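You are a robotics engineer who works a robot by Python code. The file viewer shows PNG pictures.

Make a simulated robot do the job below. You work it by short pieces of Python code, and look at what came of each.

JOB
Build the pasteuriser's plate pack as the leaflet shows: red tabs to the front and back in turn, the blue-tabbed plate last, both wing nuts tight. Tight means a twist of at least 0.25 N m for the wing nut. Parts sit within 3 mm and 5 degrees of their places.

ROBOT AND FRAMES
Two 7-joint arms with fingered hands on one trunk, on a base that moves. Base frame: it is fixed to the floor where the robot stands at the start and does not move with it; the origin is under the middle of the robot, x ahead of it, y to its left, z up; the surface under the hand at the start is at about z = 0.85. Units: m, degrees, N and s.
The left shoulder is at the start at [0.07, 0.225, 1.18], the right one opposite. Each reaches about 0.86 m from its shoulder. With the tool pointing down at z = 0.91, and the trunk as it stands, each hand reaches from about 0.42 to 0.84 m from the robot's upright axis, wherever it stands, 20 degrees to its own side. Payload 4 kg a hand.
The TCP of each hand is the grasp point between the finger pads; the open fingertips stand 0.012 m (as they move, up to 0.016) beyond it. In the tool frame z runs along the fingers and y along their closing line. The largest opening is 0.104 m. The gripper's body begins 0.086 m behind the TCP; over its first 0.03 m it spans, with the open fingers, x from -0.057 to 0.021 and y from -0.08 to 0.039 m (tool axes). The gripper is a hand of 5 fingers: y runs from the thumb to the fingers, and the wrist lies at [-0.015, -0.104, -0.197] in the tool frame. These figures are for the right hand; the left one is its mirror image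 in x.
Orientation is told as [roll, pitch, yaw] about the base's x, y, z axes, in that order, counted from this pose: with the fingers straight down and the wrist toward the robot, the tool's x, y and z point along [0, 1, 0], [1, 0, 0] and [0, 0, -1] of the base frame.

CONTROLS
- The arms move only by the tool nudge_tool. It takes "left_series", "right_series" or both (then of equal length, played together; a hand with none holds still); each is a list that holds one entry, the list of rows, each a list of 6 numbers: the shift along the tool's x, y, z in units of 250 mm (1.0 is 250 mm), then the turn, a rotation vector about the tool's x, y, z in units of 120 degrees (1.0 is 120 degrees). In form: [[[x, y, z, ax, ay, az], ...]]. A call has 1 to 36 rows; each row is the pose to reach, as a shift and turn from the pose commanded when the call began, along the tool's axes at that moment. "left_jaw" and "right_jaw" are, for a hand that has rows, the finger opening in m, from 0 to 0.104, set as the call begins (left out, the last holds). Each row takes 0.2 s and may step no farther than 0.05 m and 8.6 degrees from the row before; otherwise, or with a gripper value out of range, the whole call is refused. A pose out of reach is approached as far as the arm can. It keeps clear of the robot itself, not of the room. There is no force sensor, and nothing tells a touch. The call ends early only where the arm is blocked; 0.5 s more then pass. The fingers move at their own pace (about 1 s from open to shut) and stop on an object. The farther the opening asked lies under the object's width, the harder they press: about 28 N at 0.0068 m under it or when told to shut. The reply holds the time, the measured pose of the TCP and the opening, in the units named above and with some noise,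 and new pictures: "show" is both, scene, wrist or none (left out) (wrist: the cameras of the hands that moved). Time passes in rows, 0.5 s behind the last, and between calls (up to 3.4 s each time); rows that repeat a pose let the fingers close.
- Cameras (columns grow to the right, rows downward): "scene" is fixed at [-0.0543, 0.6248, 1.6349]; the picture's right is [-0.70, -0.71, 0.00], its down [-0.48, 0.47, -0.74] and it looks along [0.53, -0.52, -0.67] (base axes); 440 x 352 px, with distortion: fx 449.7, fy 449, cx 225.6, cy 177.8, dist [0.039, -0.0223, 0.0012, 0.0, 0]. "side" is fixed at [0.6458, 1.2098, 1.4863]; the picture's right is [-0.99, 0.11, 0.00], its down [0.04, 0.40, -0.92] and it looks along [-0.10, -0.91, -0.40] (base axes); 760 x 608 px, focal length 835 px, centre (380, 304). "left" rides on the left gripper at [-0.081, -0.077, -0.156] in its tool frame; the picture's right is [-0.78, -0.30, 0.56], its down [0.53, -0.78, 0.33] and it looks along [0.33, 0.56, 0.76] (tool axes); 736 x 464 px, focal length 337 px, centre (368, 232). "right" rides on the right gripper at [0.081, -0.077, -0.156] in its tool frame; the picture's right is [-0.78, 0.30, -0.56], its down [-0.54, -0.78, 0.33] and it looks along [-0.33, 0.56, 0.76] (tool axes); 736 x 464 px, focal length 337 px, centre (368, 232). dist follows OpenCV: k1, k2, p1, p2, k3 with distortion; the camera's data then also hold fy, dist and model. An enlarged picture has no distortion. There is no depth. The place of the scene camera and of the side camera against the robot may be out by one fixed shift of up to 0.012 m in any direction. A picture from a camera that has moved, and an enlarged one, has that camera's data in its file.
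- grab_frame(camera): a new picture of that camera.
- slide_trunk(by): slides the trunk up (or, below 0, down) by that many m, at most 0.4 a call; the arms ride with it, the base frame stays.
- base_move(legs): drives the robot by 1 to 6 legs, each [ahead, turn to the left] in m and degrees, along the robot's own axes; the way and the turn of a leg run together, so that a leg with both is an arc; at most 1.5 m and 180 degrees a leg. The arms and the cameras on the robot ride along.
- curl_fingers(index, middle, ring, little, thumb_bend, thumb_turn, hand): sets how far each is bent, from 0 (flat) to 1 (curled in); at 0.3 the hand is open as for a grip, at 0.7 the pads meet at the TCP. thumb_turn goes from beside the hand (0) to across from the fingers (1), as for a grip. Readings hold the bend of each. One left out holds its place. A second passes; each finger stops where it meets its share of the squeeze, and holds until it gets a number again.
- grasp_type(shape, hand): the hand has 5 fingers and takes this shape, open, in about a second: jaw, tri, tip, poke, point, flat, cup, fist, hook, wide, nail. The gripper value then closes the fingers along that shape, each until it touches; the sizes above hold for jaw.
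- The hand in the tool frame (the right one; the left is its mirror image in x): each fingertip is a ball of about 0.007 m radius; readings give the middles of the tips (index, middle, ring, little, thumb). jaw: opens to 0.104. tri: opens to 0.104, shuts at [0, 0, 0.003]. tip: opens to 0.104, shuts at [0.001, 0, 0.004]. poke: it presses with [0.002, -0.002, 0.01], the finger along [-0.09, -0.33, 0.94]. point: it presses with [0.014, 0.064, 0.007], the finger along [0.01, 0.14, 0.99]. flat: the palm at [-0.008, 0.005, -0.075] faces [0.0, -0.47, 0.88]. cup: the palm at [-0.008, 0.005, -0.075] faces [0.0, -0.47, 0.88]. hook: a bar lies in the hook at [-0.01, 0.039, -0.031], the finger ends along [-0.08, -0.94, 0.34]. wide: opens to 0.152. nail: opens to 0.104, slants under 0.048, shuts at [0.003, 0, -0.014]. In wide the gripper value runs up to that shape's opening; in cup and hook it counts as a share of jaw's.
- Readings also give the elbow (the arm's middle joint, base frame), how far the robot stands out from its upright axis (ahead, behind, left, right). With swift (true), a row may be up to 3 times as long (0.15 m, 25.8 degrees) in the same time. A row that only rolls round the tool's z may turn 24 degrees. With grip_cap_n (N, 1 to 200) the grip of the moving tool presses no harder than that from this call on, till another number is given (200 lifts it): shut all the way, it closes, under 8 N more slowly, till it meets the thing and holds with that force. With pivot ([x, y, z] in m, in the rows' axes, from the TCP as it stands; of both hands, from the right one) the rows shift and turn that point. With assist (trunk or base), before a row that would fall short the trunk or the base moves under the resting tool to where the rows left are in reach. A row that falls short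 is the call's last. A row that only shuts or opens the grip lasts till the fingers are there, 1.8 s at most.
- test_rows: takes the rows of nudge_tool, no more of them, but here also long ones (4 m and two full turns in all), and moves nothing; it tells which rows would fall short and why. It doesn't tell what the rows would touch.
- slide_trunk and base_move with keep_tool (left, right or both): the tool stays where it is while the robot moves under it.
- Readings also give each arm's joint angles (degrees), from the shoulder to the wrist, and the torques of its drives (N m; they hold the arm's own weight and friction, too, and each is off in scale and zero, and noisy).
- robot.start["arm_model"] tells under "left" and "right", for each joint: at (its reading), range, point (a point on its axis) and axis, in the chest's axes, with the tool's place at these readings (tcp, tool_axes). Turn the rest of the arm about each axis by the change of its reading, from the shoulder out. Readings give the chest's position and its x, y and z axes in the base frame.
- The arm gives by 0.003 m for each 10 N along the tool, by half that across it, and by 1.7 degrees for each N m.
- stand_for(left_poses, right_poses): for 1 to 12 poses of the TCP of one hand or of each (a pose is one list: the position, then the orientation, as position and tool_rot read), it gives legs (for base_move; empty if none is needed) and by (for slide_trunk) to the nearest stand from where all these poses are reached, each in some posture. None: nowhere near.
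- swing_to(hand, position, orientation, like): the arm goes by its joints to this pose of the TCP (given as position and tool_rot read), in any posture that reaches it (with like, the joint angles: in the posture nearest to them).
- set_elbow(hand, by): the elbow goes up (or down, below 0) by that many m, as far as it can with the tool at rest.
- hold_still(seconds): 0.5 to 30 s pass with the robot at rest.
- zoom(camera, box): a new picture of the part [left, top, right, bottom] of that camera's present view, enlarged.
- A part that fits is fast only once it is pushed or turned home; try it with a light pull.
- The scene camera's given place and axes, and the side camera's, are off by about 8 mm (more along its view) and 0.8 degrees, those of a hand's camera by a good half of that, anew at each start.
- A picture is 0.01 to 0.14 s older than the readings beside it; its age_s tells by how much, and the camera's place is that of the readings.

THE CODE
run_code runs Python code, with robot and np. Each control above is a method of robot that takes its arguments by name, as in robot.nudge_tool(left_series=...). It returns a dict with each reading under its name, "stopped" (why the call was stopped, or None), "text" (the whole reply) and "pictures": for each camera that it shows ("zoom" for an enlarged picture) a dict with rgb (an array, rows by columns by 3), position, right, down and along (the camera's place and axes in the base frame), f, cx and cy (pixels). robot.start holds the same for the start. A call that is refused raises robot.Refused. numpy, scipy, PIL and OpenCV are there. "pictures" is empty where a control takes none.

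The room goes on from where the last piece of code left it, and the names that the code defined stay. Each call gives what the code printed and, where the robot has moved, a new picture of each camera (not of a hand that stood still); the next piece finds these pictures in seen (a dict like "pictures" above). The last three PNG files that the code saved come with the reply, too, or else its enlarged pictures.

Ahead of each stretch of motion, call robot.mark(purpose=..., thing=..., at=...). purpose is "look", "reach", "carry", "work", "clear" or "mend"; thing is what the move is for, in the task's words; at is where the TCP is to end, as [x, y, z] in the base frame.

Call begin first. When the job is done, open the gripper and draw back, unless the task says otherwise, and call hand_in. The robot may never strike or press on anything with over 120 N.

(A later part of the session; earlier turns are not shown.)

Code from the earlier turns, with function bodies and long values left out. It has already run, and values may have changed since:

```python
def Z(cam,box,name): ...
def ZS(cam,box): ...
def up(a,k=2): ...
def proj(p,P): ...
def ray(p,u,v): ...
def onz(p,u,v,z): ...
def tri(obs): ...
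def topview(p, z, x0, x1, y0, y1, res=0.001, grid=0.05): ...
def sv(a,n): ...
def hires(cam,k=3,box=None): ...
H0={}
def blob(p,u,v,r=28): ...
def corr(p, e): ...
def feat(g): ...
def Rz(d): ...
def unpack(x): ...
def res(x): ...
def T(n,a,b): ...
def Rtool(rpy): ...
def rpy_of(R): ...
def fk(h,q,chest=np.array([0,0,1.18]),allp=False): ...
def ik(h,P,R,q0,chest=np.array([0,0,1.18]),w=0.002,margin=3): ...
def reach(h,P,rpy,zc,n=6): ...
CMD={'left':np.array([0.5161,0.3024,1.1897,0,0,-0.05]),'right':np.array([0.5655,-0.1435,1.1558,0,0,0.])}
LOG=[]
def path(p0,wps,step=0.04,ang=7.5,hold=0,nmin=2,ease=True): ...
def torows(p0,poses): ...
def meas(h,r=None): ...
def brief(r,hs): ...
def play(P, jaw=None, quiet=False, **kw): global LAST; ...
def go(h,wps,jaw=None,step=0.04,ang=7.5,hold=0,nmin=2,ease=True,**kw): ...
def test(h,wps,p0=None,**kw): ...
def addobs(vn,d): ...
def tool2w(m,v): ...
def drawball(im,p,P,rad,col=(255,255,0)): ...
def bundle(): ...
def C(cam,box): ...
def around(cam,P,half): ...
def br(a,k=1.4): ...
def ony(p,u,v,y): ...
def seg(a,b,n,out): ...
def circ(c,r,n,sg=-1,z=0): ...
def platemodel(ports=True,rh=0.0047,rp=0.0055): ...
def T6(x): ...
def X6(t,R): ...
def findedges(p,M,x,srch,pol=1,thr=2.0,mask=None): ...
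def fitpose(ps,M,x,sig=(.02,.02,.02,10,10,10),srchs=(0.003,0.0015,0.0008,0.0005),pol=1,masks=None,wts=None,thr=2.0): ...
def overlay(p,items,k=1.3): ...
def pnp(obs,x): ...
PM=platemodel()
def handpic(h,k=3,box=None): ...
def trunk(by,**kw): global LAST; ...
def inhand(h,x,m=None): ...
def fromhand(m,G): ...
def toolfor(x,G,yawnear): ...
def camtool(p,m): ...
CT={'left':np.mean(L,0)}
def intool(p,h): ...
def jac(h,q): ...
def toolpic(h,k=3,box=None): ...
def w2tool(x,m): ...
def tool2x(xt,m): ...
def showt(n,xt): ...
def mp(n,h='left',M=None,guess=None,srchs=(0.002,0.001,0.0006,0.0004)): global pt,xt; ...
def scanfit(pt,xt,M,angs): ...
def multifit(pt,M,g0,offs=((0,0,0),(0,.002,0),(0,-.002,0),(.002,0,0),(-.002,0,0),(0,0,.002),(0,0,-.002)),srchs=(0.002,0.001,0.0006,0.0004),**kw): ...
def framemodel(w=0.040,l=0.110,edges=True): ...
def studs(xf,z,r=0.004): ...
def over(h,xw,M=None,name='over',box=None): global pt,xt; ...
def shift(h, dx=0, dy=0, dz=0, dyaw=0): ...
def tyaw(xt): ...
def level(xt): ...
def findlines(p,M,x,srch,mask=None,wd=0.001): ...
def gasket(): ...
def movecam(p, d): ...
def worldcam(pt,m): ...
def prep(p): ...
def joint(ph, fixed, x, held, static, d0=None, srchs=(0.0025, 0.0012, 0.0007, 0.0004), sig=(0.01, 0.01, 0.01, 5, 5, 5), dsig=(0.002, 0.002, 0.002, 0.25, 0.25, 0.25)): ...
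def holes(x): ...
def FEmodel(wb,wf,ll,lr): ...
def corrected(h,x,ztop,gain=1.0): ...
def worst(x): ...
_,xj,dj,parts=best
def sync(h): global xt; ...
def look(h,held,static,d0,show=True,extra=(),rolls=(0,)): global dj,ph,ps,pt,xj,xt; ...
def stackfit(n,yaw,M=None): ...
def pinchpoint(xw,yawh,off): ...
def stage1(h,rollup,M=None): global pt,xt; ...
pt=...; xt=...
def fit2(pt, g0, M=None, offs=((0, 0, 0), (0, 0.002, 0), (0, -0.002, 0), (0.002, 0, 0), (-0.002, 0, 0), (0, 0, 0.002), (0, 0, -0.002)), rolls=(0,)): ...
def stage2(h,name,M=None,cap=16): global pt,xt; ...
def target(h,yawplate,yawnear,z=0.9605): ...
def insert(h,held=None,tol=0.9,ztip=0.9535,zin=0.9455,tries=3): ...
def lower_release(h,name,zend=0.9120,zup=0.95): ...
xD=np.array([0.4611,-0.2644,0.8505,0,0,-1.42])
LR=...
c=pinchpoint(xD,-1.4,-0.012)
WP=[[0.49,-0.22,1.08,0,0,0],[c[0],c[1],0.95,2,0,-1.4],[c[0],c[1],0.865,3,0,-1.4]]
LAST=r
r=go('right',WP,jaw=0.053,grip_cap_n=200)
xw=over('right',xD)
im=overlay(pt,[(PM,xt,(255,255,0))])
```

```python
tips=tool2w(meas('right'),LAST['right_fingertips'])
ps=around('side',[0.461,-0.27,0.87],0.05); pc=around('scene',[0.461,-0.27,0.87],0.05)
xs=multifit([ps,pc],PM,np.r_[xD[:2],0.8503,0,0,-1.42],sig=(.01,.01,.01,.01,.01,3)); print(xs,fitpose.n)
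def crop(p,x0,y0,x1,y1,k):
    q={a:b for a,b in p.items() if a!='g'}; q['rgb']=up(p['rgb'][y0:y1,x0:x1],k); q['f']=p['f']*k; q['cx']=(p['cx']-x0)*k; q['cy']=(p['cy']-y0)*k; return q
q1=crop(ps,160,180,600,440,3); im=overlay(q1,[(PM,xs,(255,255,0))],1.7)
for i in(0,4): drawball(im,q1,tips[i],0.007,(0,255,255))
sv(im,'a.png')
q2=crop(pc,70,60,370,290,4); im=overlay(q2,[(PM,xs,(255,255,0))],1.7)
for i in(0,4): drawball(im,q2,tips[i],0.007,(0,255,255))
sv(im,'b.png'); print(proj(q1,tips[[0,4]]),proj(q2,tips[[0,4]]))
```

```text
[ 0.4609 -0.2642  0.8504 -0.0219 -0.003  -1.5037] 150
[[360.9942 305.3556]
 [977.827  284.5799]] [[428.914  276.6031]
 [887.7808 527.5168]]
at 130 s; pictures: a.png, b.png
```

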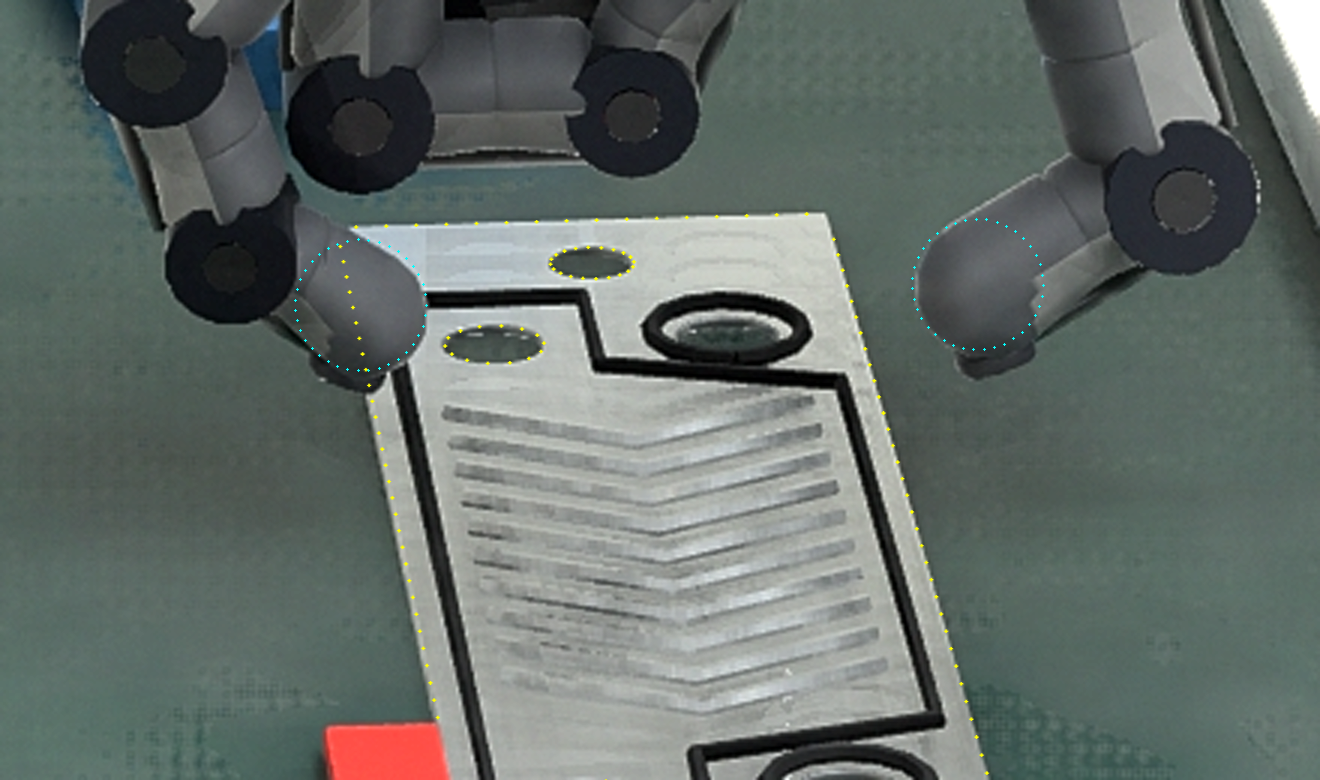

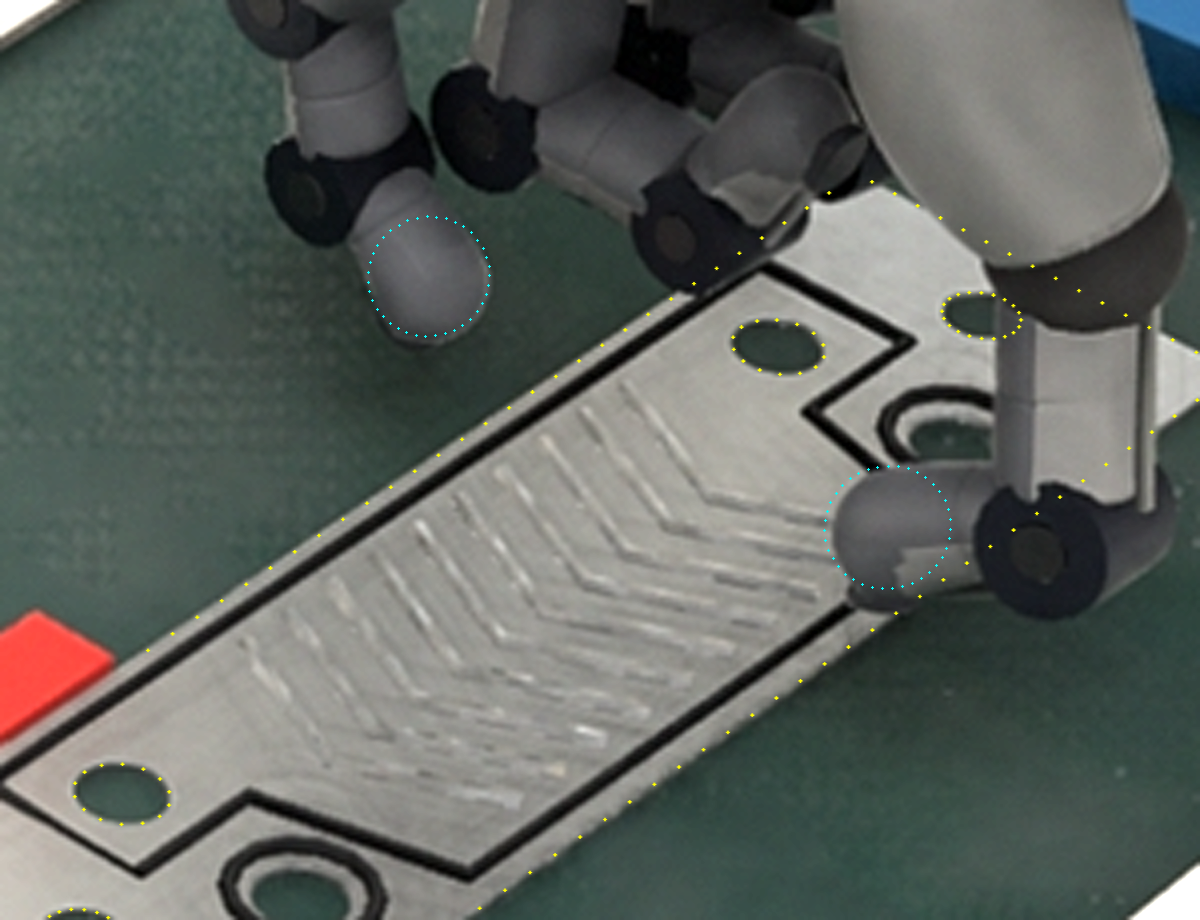

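```python
import inspect
print(CMD)
print(meas('right'))
```

```text
{'left': array([   0.3374,    0.1437,    0.95  ,   -1.461 ,    0.7744, -180.3271]), 'right': array([ 0.4608, -0.2764,  0.865 ,  3.    ,  0.    , -1.4   ])}
[ 0.4598 -0.2767  0.866   3.      0.     -1.2   ]
at 130 s; pictures: none, as the robot has not moved
```

```python
for i,r in enumerate(LOG):
    if 'left_position' in r and r['left_position'][2]<0.87 and i>len(LOG)-32:
        print(i,r.get('time'),np.round(r['left_position'],4),r['left_tool_rot'],r['left_finger_gap'])
t,R=T6(xt); n=R[:,2]; print((t@n)/n[2]); print(LAST.keys())
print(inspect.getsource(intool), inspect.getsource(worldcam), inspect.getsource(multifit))
```

```text
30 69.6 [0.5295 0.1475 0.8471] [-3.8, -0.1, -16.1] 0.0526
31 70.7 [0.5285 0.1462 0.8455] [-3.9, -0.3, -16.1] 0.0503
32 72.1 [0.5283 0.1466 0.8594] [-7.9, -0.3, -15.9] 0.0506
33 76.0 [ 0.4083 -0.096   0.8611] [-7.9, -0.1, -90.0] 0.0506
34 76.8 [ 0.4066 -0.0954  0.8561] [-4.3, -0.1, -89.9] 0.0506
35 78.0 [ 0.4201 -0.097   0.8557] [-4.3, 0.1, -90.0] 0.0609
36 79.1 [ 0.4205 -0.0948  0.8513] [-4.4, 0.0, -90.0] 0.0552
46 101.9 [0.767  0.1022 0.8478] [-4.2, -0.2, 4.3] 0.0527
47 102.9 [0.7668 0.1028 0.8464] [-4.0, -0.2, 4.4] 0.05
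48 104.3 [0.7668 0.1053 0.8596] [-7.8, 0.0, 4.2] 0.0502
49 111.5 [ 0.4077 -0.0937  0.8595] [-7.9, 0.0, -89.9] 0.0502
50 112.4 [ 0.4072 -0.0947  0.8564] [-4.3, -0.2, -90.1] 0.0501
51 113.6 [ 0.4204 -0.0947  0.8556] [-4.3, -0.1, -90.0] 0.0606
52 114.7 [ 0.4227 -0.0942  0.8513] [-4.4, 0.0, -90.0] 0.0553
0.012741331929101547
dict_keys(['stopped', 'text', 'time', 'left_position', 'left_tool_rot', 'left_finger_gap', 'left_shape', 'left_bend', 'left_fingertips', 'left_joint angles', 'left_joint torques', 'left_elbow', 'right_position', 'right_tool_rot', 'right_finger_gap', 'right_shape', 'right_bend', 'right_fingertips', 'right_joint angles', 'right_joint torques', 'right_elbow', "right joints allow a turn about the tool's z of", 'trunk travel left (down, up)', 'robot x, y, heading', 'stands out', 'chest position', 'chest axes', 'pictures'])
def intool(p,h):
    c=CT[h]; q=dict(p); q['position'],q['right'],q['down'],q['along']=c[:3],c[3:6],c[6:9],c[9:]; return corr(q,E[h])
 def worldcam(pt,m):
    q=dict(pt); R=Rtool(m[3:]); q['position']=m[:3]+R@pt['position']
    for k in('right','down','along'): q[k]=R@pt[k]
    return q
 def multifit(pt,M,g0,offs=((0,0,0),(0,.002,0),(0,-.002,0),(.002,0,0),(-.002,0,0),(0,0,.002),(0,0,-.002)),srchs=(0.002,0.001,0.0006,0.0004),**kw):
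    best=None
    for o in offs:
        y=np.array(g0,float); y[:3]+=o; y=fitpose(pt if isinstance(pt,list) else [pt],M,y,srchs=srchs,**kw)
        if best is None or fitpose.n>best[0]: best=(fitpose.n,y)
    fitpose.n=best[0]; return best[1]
at 130 s; pictures: none, as the robot has not moved
```

```python
robot.mark(purpose='reach',thing='third red-tabbed plate',at=[0.461,-0.276,0.846])
h='right'
p=shift(h,0,xt[1]-0.0002,0,tyaw(xt)); p[2]=0.8440; zp=p[2]; print(p)
r=go(h,[p],step=0.008); print(r['right_fingertips'])
pt=toolpic(h); g0=w2tool(np.array([0.4609,-0.2642,0.8504,0,0,-1.5]),meas(h)); x1=multifit(pt,PM,g0); showt('pressed',x1)
sv(overlay(pt,[(PM,x1,(255,255,0))]),'a.png')
```

```text
[ 0.462  -0.2764  0.844   3.      0.     -1.7343]
right t 130.9 at [ 0.4617 -0.2766  0.849   2.9    -0.1    -1.7   ] err mm [-0.3 -0.2  5. ] deg [-0.1 -0.1  0. ] gap 0.053 stopped None
   tips [0.0002, 0.0326, -0.0099] [-0.0095, -0.0039, -0.0477] [-0.0006, -0.0341, -0.0111] q [39.7, 68.8, -70.0, 121.1, -153.8, 55.3, -109.5] chest z 1.2304
   tau [7.11, 7.68, 4.15, 1.75, -0.44, -0.12, -0.02]
[[0.0002, 0.0326, -0.0099], [-0.0095, -0.0039, -0.0477], [-0.0247, -0.0076, -0.056], [-0.0363, -0.0079, -0.0612], [-0.0006, -0.0341, -0.0111]]
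pressed tool mm [11.63 -0.68 -4.29] rpy(tool level) [-3.05 -0.34  0.21] n 91
at 131 s; pictures: scene, right, side, a.png
```

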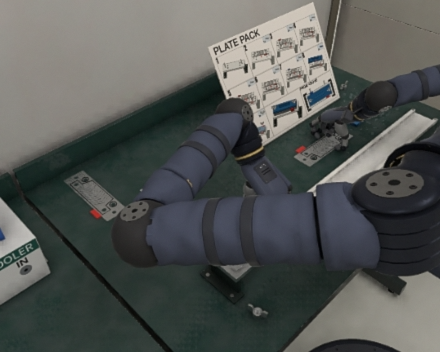

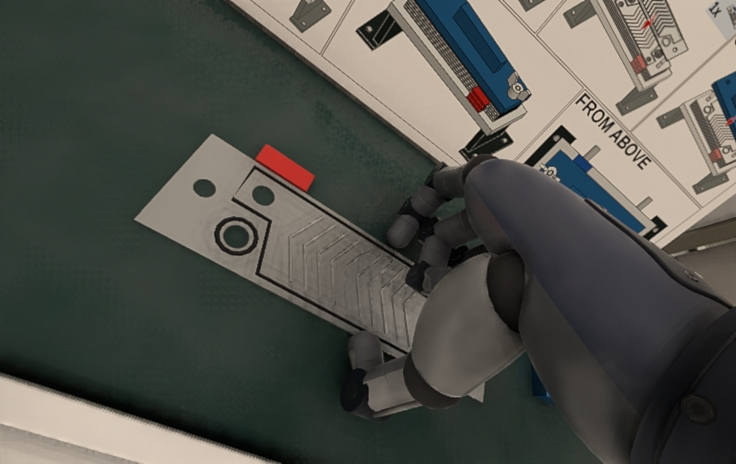

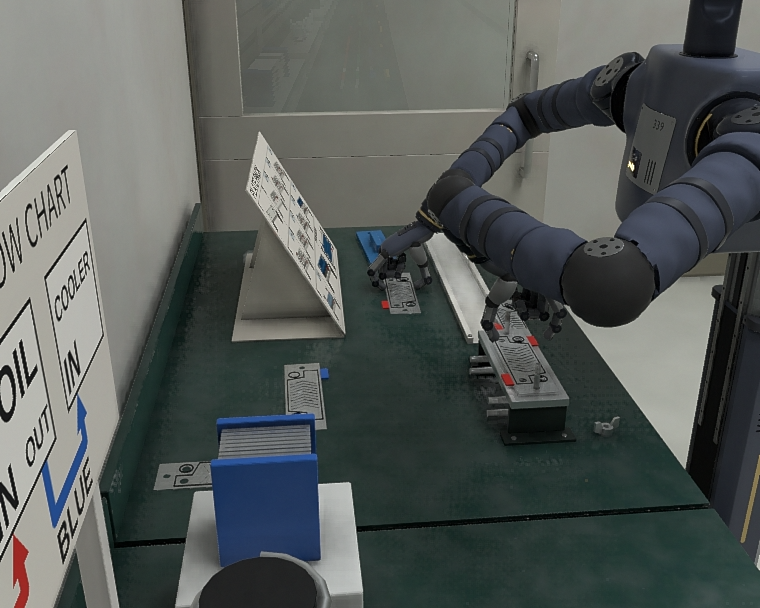

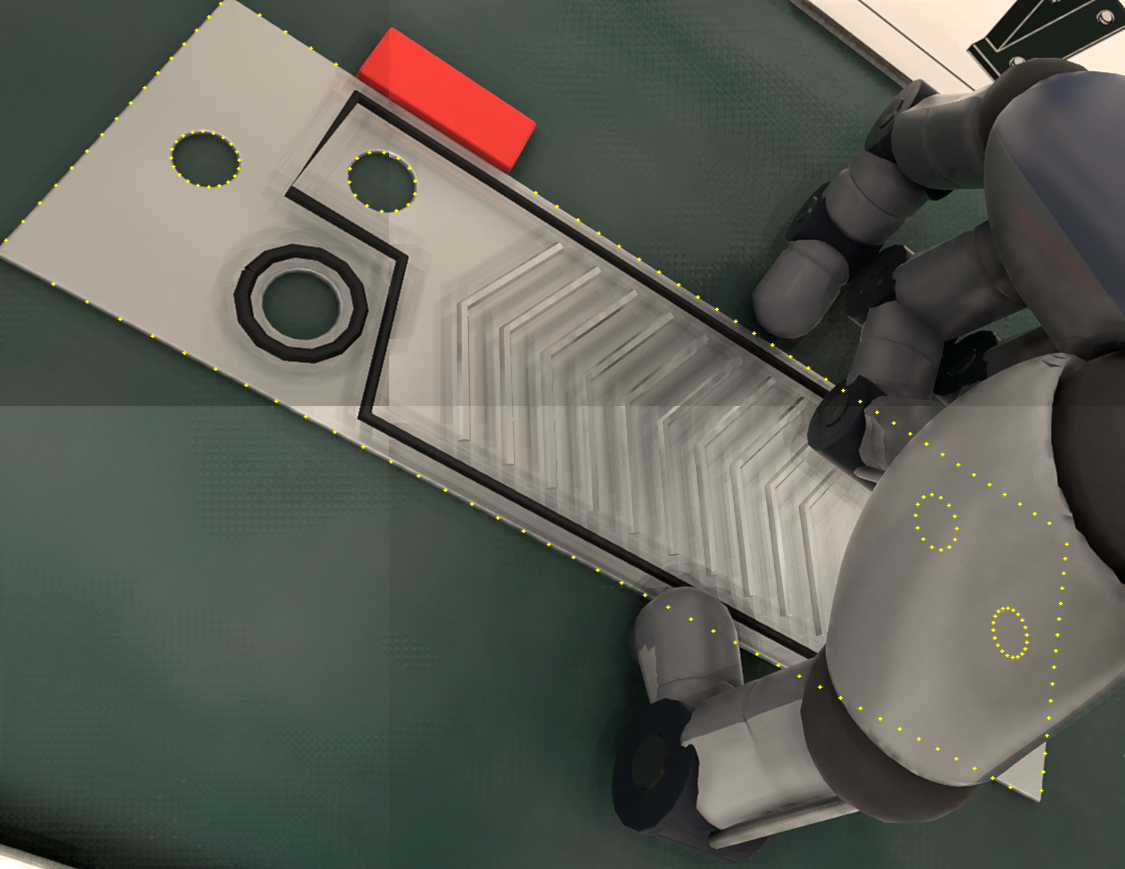

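```python
xt=x1; p=shift(h,0,0,0); p[2]=0.8440
r=go(h,[p],jaw=0.0,grip_cap_n=5,nmin=1,hold=2)
g0=xt.copy(); g0[1]=0; g0[2]-=0.001; pt=toolpic(h); xt=multifit(pt,PM,g0); showt('gripped',xt)
if 0.047<r[h+'_finger_gap']<0.0525:
    robot.mark(purpose='carry',thing='third red-tabbed plate',at=[0.408,-0.15,0.857])
    p[2]=0.8615; p[3]=-4
    r=go(h,[p],step=0.005,grip_cap_n=2.5)
    g0=xt.copy(); g0[2]+=0.0015; pt=toolpic(h); xt=scanfit(pt,g0,PM,[-4,-2,0,2,4]); showt('lifted',xt); print(tool2x(xt,meas(h)))
sv(overlay(pt,[(PM,xt,(255,255,0))]),'a.png')
```

```text
right t 132.0 at [ 0.4624 -0.2771  0.8472  2.9    -0.1    -1.7   ] err mm [ 0.4 -0.7  3.2] deg [-0.1 -0.1  0. ] gap 0.0502 stopped None
   tips [0.0008, 0.0315, -0.0119] [-0.0087, -0.0026, -0.0525] [0.0011, -0.0334, -0.0125] q [39.6, 68.8, -70.0, 121.0, -154.0, 55.3, -109.4] chest z 1.2302
   tau [7.64, 7.7, 4.7, 2.27, -0.53, -0.2, -0.02]
gripped tool mm [12.41 -0.38 -5.56] rpy(tool level) [-3.09 -0.44 -0.02] n 91
right t 133.7 at [ 0.4619 -0.2758  0.8626 -4.     -0.1    -1.9   ] err mm [-0.1  0.6  1.1] deg [ 0.  -0.1 -0.2] gap 0.0503 stopped None
   tips [0.0008, 0.0315, -0.0119] [-0.0089, -0.0032, -0.0536] [0.0006, -0.0319, -0.0134] q [42.5, 66.1, -70.3, 123.8, -155.3, 66.6, -111.7] chest z 1.2302
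   tau [9.38, 8.17, 5.39, 3.43, -0.88, -0.19, 0.07]
lifted tool mm [11.81 -0.63 -4.93] rpy(tool level) [-4.26 -0.94  0.31] n 77
[ 0.4617 -0.2637  0.8667 -8.2619 -1.0121 -1.5224]
at 134 s; pictures: scene, right, side, a.png
```

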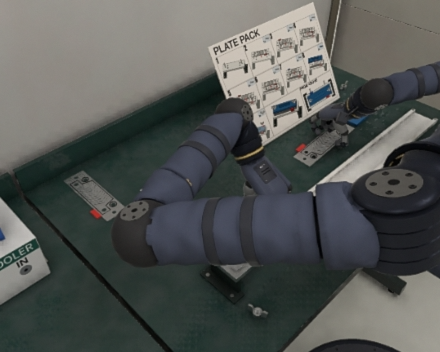

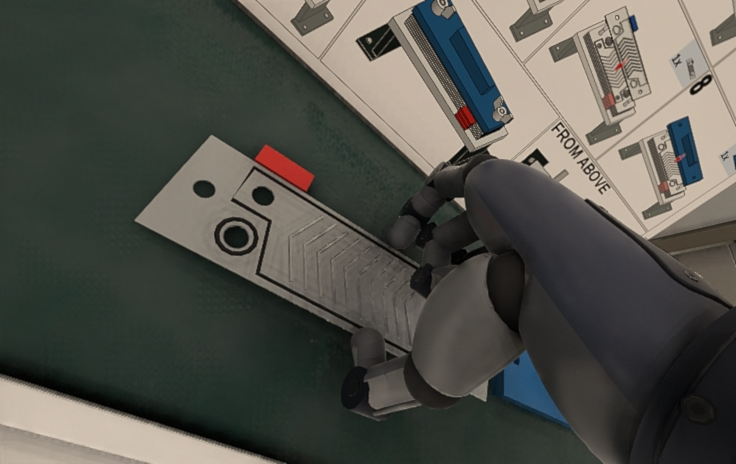

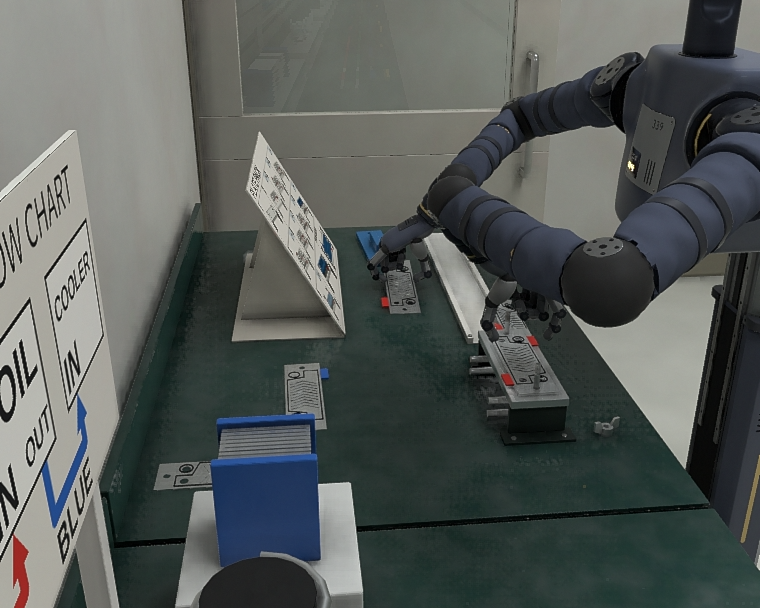

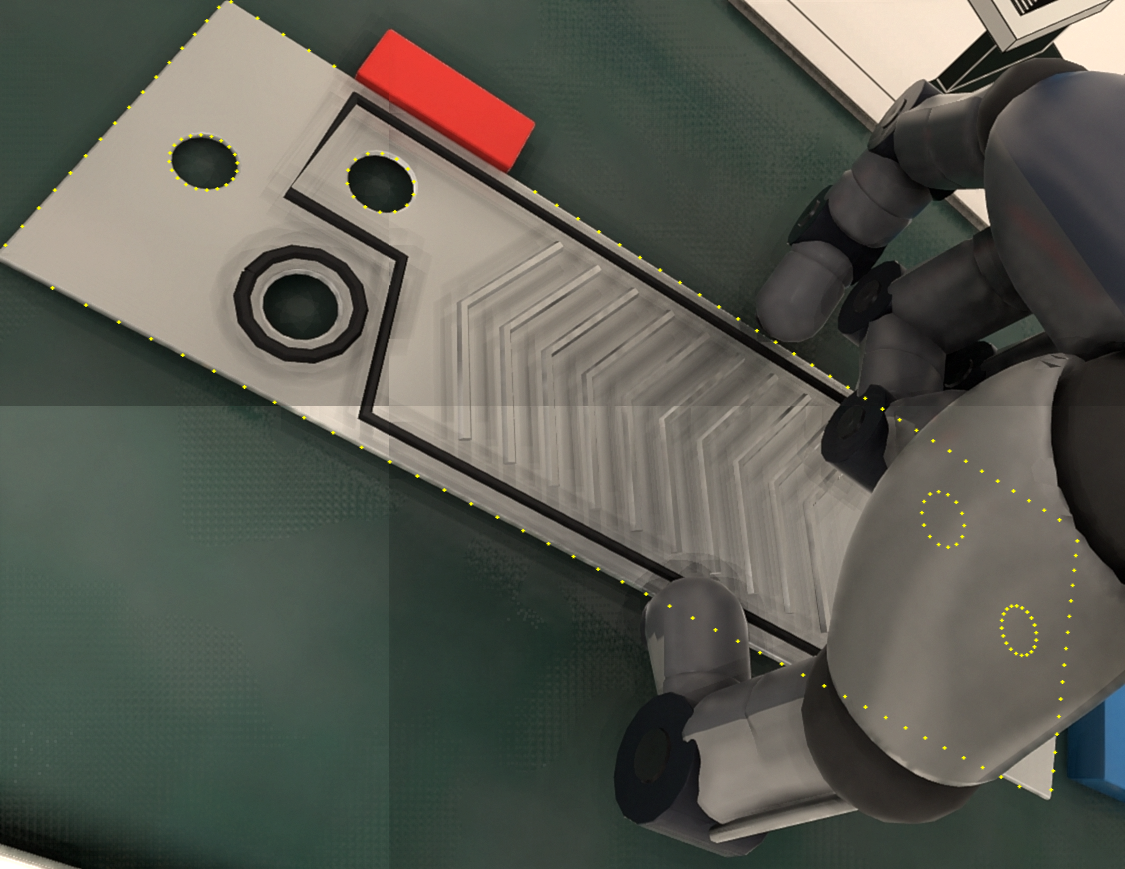

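```python
print(reach('right',[0.336,0.147,0.912],[0,0,-180],1.23)[1], reach('right',[0.336,0.147,0.912],[0,0,0],1.23)[1])
r=go(h,[[0.445,-0.23,0.8615,-4,0,-40],[0.408,-0.15,0.8615,-4,0,-90]],step=0.02,ang=5)
pt=toolpic(h); xt=scanfit(pt,xt,PM,[-2,0,2]); showt('trailed',xt); print(tool2x(xt,meas(h)))
sv(overlay(pt,[(PM,xt,(255,255,0))]),'a.png')
```

```text
0.0002479434430043028 0.001049250989580475
right t 138.3 at [  0.4064  -0.1501   0.8612  -4.3      0.1    -89.7   ] err mm [-1.6 -0.1 -0.3] deg [-0.3  0.1  0.3] gap 0.0503 stopped None
   tips [0.0008, 0.0315, -0.0119] [-0.0089, -0.0032, -0.0536] [0.0006, -0.0319, -0.0134] q [72.7, 24.7, -101.3, 106.0, -110.2, 114.3, -6.2] chest z 1.2309
   tau [16.49, 0.47, 5.13, 2.14, -0.19, 0.85, 0.04]
trailed tool mm [11.88 -0.72 -5.01] rpy(tool level) [-3.65 -0.86  0.4 ] n 74
[  0.4186  -0.1493   0.8653  -7.9542  -0.7224 -89.2339]
at 138 s; pictures: scene, right, side, a.png
```

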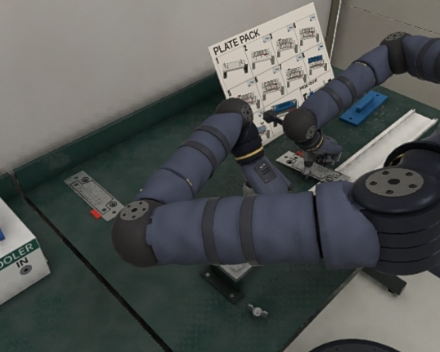

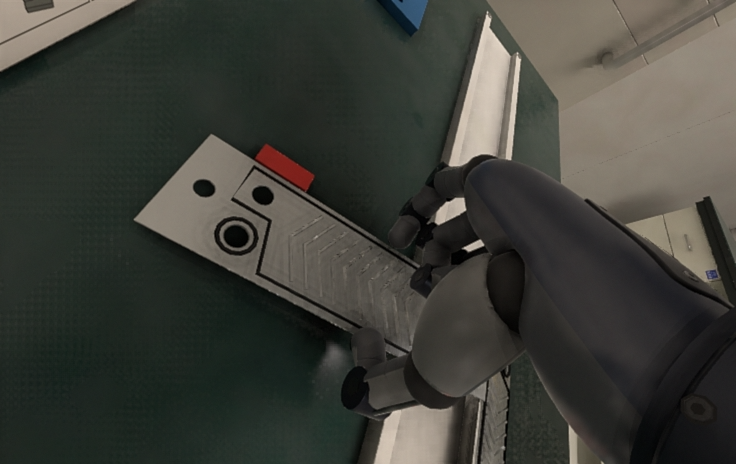

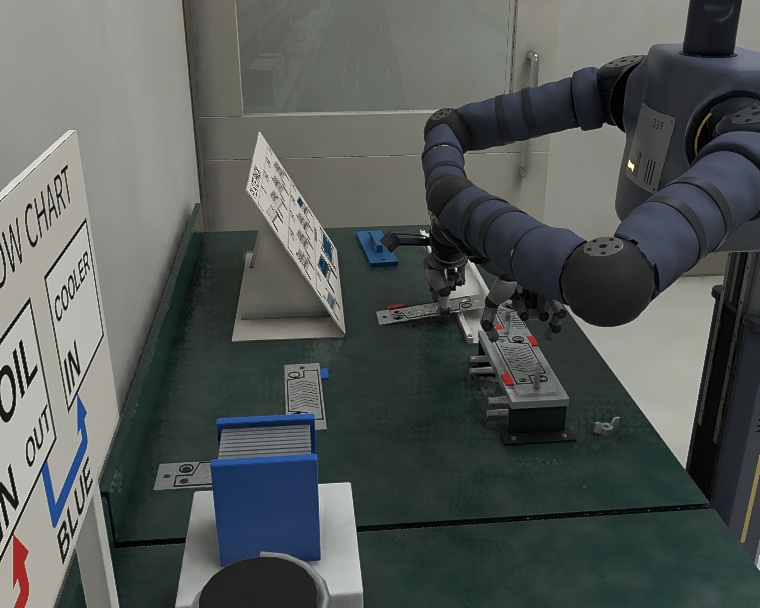

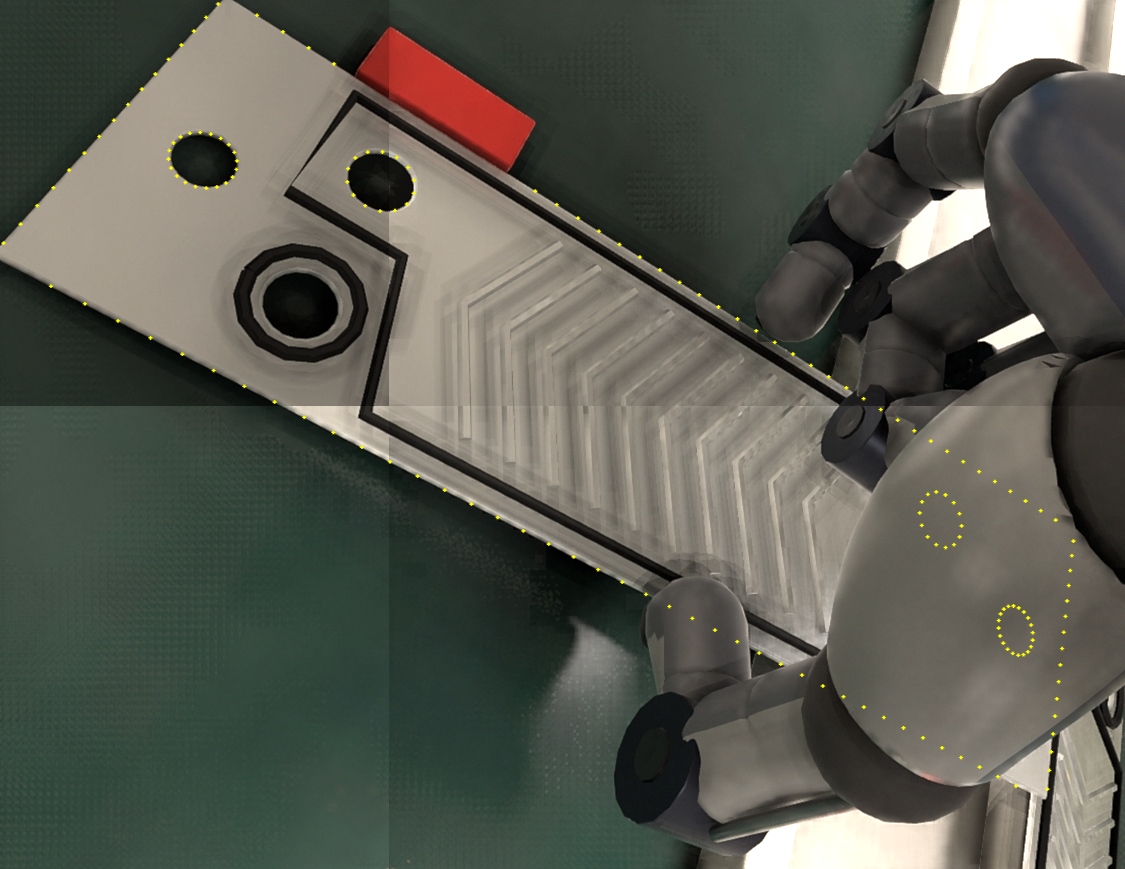

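```python
p=CMD['right'].copy(); p[2]=0.8568; p[3]=-0.8
go('right',[p],step=0.004)
xDw=tool2x(xt,meas('right')); print(xDw)
robot.mark(purpose='clear',thing='third red-tabbed plate',at=[0.484,-0.49,0.94])
p1=p.copy(); p1[2]+=0.002; p2=p.copy(); p2[2]+=0.02
go('right',[p1,p2],jaw=0.061,step=0.006,grip_cap_n=200)
WR=[[0.42,-0.20,0.915,0,0,-78],[0.46,-0.38,0.945,0,0,-30],[0.484,-0.49,0.94,0,0,-2]]
WL=[[0.35,0.135,0.982,0,0,-172],[0.37,0.08,0.985,0,0,-155],[0.41,-0.05,0.96,-2,0,-110],[0.4205,-0.148,0.885,-4.3,0,-90],[0.4205,-0.150,0.872,-4.3,0,-89.5]]
test('right',WR,step=0.035,ang=7); test('left',WL,step=0.035,ang=7)
```

```text
right t 139.2 at [  0.4082  -0.1501   0.8581  -0.8      0.1    -89.9   ] err mm [ 0.2 -0.1  1.3] deg [0.  0.1 0.1] gap 0.0503 stopped None
   tips [0.0008, 0.0315, -0.0119] [-0.0087, -0.0033, -0.0518] [0.0009, -0.032, -0.0129] q [75.4, 24.0, -105.8, 107.8, -110.4, 111.0, -1.9] chest z 1.2299
   tau [15.11, -0.2, 5.52, 1.47, -0.11, 0.78, -0.03]
[  0.4202  -0.1494   0.8629  -4.454   -0.7494 -89.485 ]
right t 140.8 at [  0.4076  -0.151    0.8763  -0.9      0.1    -89.9   ] err mm [-0.4 -1.  -0.5] deg [-0.1  0.1  0.1] gap 0.0605 stopped None
   tips [0.0003, 0.0377, -0.0044] [-0.0083, -0.0045, -0.0467] [0.0004, -0.0392, -0.005] q [85.5, 21.9, -114.2, 109.4, -102.1, 104.1, 0.6] chest z 1.232
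   tau [15.77, -0.04, 5.12, 0.66, -0.03, 0.81, -0.03]
15 every row is in reach
right fingertips at the last pose, as now bent (base frame): [[0.522, -0.492, 0.944], [0.479, -0.499, 0.987], [0.476, -0.515, 0.995], [0.474, -0.526, 1.002], [0.446, -0.489, 0.945]]
17 left hand would fall short: row 7, 8, 9, 10, 11, 12, 13, 14, 15, 16, 17 (row 7: the arm would meet the other arm; short by 0.013 m and 5.0 degrees; the last pose is in reach with the trunk moved by 0.1 m; with assist the robot looks for a place from which the rows are in reach)
left fingertips at the last pose, as now bent (base frame): [[0.421, -0.189, 0.873], [0.433, -0.146, 0.917], [0.45, -0.143, 0.925], [0.461, -0.141, 0.93], [0.42, -0.11, 0.874]]
at 141 s; pictures: scene, right, side
```

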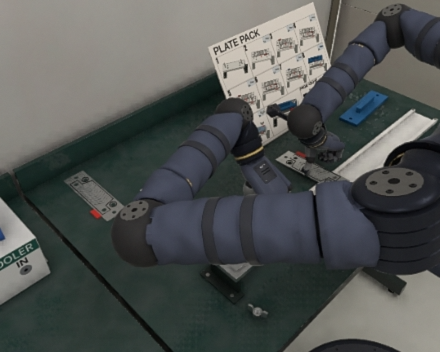

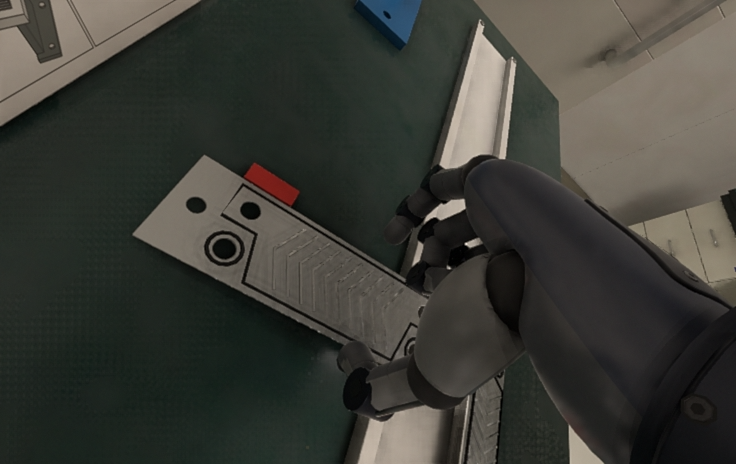

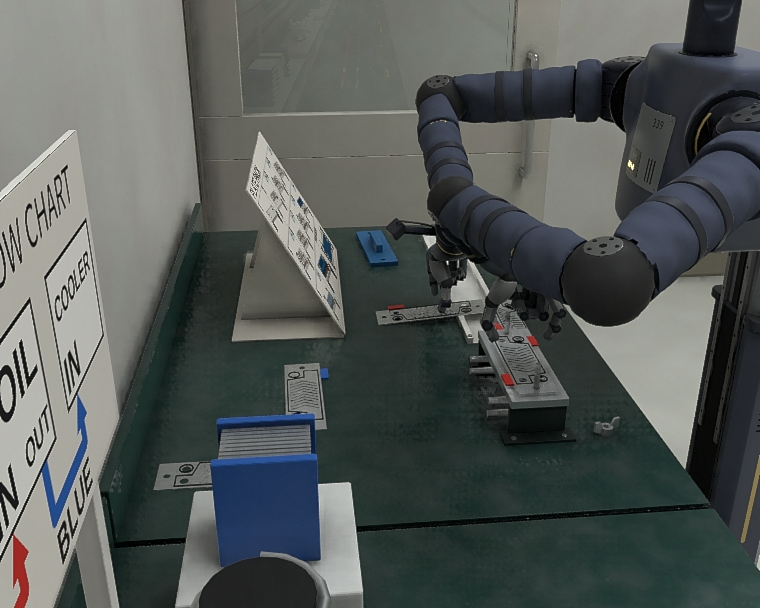

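```python
vR=path(CMD['right'],WR,0.035,7); vL=path(CMD['left'],WL,0.035,7)
vL=np.vstack([np.tile(CMD['left'],(6,1)),vL]); n=len(vL); vR=np.vstack([vR]+[vR[-1:]]*(n-len(vR)))
t=robot.test_rows(left_series=[torows(CMD['left'],vL)],right_series=[torows(CMD['right'],vR)]); print(t['text'])
if 'short' not in t['text']:
    robot.mark(purpose='reach',thing='third red-tabbed plate, deeper grip',at=[0.4205,-0.15,0.851])
    play({'left':vL,'right':vR},{'left':0.061},grip_cap_n=200)
    h='left'; xDw[2]=0.858; xDw[4]=0
    xDw=over('left',xDw); print(xDw)
    sv(overlay(pt,[(PM,xt,(255,255,0))]),'a.png')
```

```text
every row is in reach
left fingertips at the last pose, as now bent (base frame): [[0.421, -0.189, 0.873], [0.433, -0.146, 0.917], [0.45, -0.143, 0.925], [0.461, -0.141, 0.93], [0.42, -0.11, 0.874]]
right fingertips at the last pose, as now bent (base frame): [[0.522, -0.492, 0.944], [0.479, -0.499, 0.987], [0.476, -0.515, 0.995], [0.474, -0.526, 1.002], [0.446, -0.489, 0.945]]
left t 145.7 at [  0.4196  -0.1511   0.8716  -4.3      0.1    -89.6   ] err mm [-0.9 -1.1 -0.4] deg [ 0.   0.1 -0.1] gap 0.0611 stopped None
   tips [0.0001, 0.0373, -0.0036] [0.0088, -0.0034, -0.0471] [0.0002, -0.0377, -0.0049] q [67.1, 8.4, -90.2, 86.7, 80.2, -50.0, -13.9] chest z 1.2284
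   tau [15.0, -3.33, 6.38, 1.72, -0.13, 0.75, -0.03]
right t 145.7 at [ 0.4849 -0.4911  0.9406  0.     -0.1    -2.    ] err mm [ 0.9 -1.1  0.6] deg [ 0.  -0.1  0. ] gap 0.0605 stopped None
   tips [0.0003, 0.0377, -0.0044] [-0.0083, -0.0045, -0.0467] [0.0004, -0.0392, -0.005] q [106.6, 90.6, -122.7, 104.1, -109.5, 39.5, -155.1] chest z 1.2284
   tau [8.93, -4.29, 6.92, 0.9, -0.21, -0.69, -0.03]
over tool mm [-0.66  1.18 20.26] rpy(tool level) [ 0.11  2.11 -0.45] n 51
[  0.4174  -0.1523   0.8514  -4.1941   2.167  -90.2044]
at 146 s; pictures: scene, right, left, side, a.png
```

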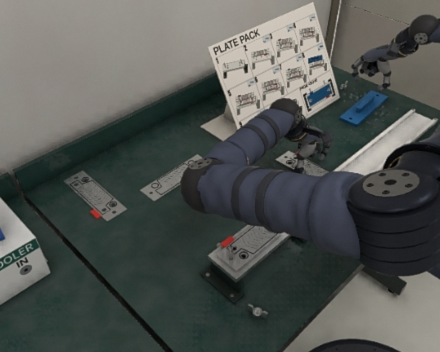

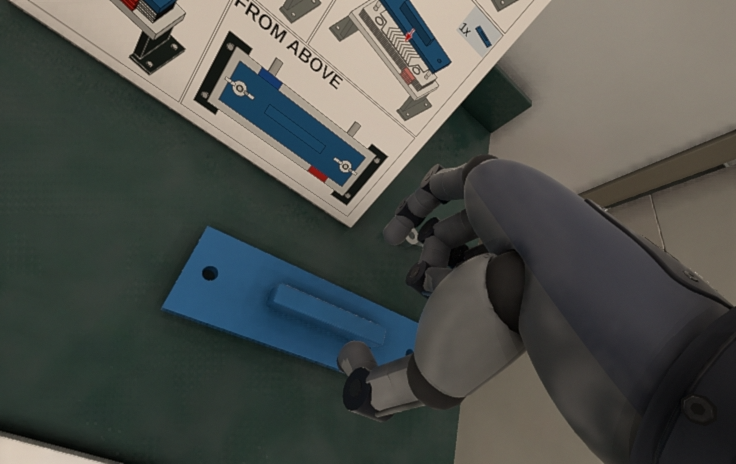

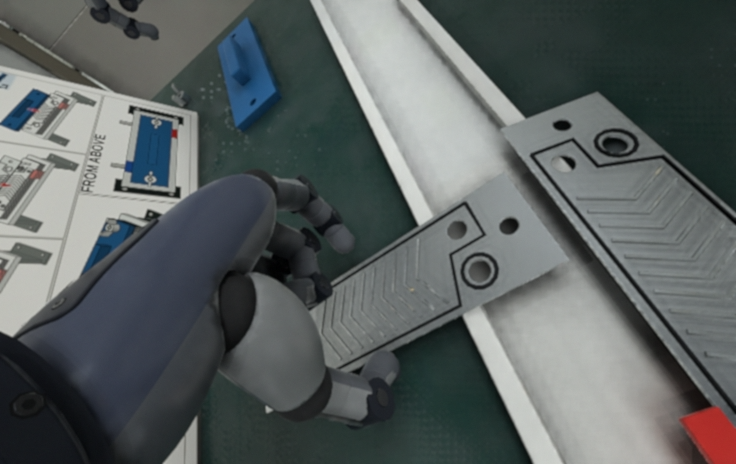

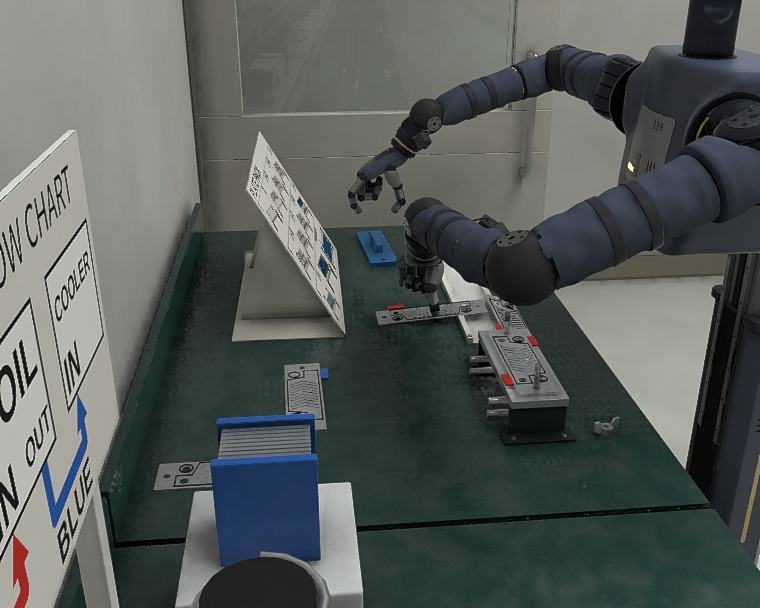

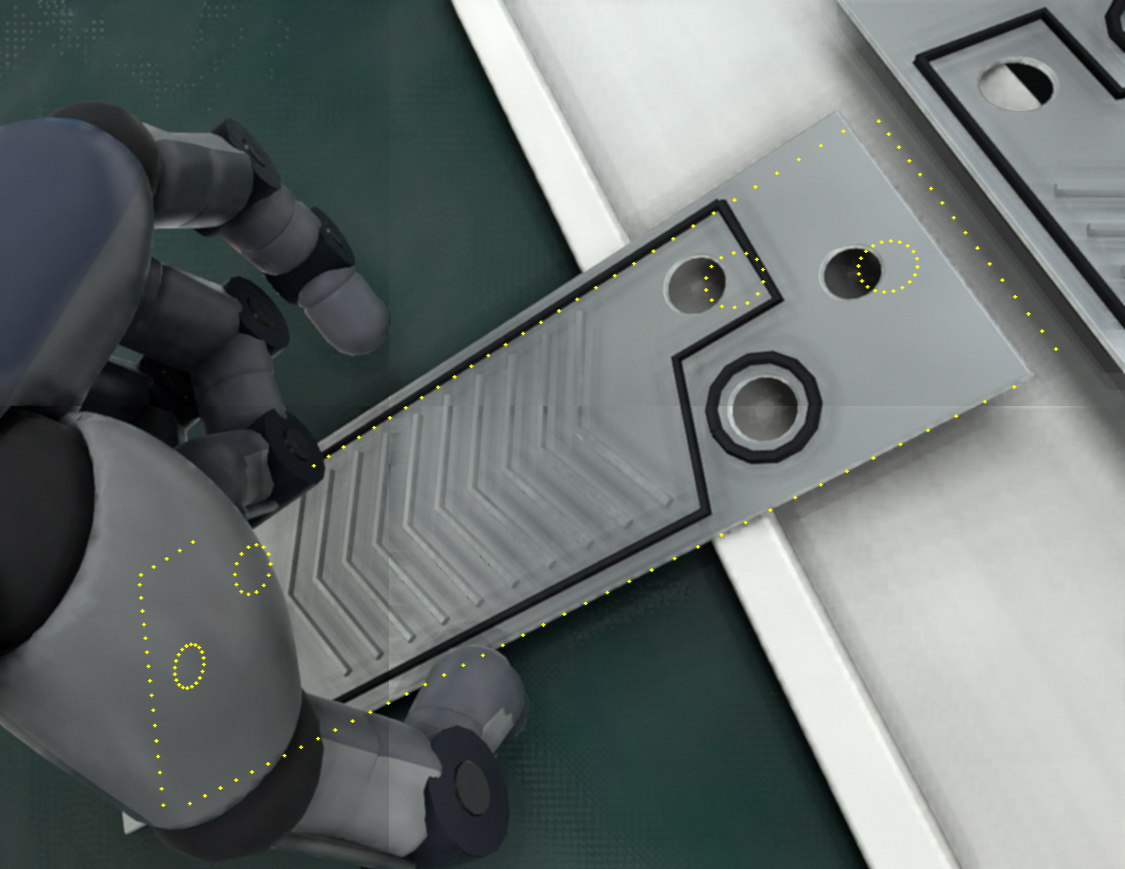

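```python
best=None
for dx in (-0.004,0,0.004,0.008):
  for dy in (-0.003,0,0.003):
    g=w2tool(np.array([0.4202+dx,-0.1494+dy,0.858,-4.4,0,-89.5]),meas('left')); y=fit2(pt,g,PM)
    if best is None or fitpose.n>best[0]: best=(fitpose.n,y)
fitpose.n,xt=best; showt('over',xt); print(tool2x(xt,meas('left')))
sv(overlay(pt,[(PM,xt,(255,255,0))]),'a.png')
```

```text
over tool mm [ 4.57 -0.44 11.42] rpy(tool level) [-0.42 -0.45 -0.67] n 109
[  0.4233  -0.1506   0.8599  -4.7225  -0.3948 -90.2311]
at 146 s; pictures: a.png
```

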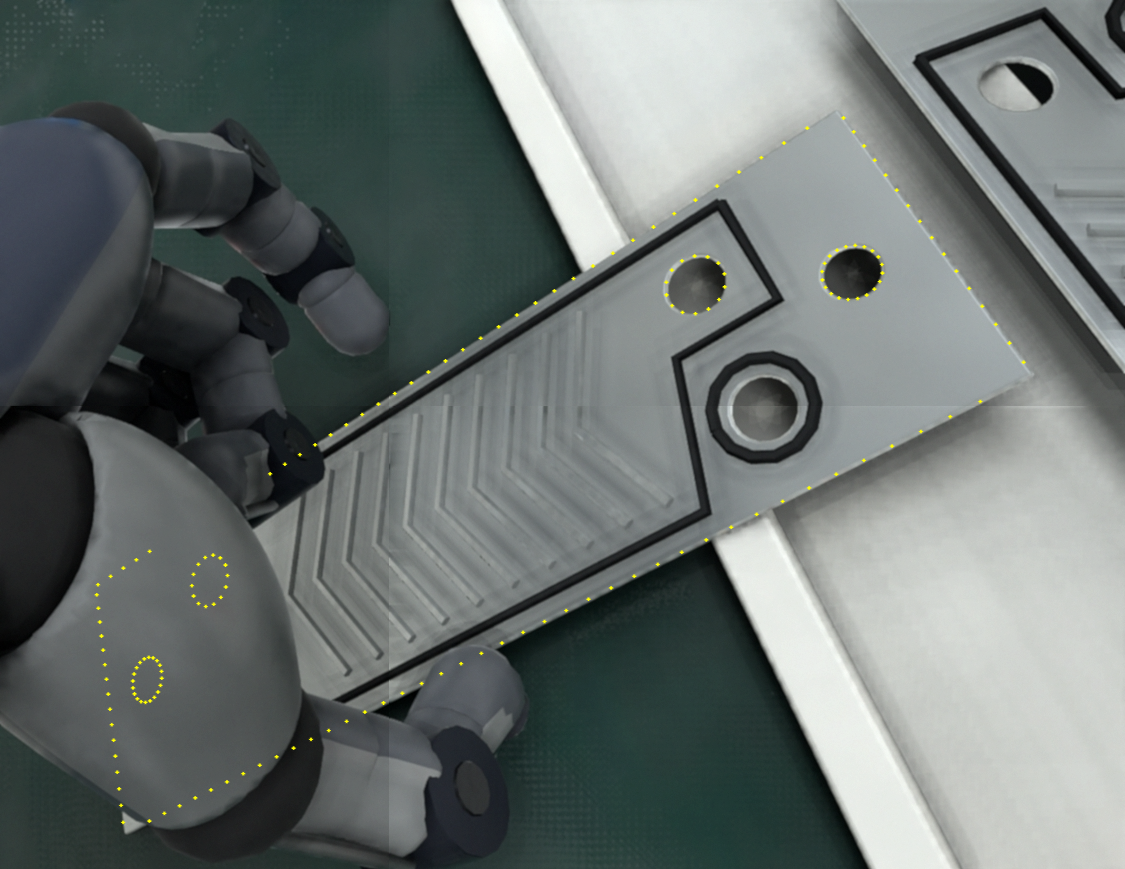

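```python
h='left'
p=shift(h,xt[0]-0.0008,xt[1],0,tyaw(xt)); p[2]=0.8545
go(h,[p],step=0.008)
g0=xt.copy(); g0[:3]=[0,0,-0.0047]; pt=toolpic(h); xt=fit2(pt,g0,PM); showt('on rail',xt)
if fitpose.n>60 and abs(xt[0])<0.004 and abs(xt[1])<0.003:
    p=shift(h,xt[0],0,0); p[2]=0.8510
    go(h,[p],jaw=0.0,grip_cap_n=16,nmin=1,hold=2)
    g0=xt.copy(); g0[0]=0; g0[2]-=0.004; pt=toolpic(h); xt=fit2(pt,g0,PM); showt('gripped',xt)
sv(overlay(pt,[(PM,xt,(255,255,0))]),'a.png')
```

```text
left t 146.9 at [  0.4247  -0.1498   0.855   -4.4      0.2    -90.2   ] err mm [ 0.4 -0.3  0.5] deg [-0.1  0.2 -0. ] gap 0.0611 stopped None
   tips [0.0001, 0.0373, -0.0036] [0.0088, -0.0034, -0.0471] [0.0002, -0.0377, -0.0049] q [65.5, 7.8, -90.4, 83.8, 80.9, -49.2, -17.4] chest z 1.2286
   tau [14.02, -2.43, 5.38, 1.81, -0.27, 0.59, -0.08]
on rail tool mm [-1.49 -0.09 -4.43] rpy(tool level) [-0.35 -1.24 -0.06] n 108
left t 148.0 at [  0.4241  -0.1498   0.849   -4.4      0.2    -90.2   ] err mm [ 1.3 -0.3 -2. ] deg [-0.1  0.2 -0. ] gap 0.0544 stopped None
   tips [0.0005, 0.0318, -0.0089] [0.009, -0.0041, -0.0522] [-0.001, -0.0329, -0.0089] q [65.0, 7.8, -90.6, 83.7, 80.5, -48.9, -17.5] chest z 1.2285
   tau [15.29, -3.2, 5.91, 2.33, -0.03, 0.66, -0.01]
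gripped tool mm [-2.08 -0.84 -9.13] rpy(tool level) [-0.59 -0.93 -0.01] n 102
at 148 s; pictures: scene, left, side, a.png
```

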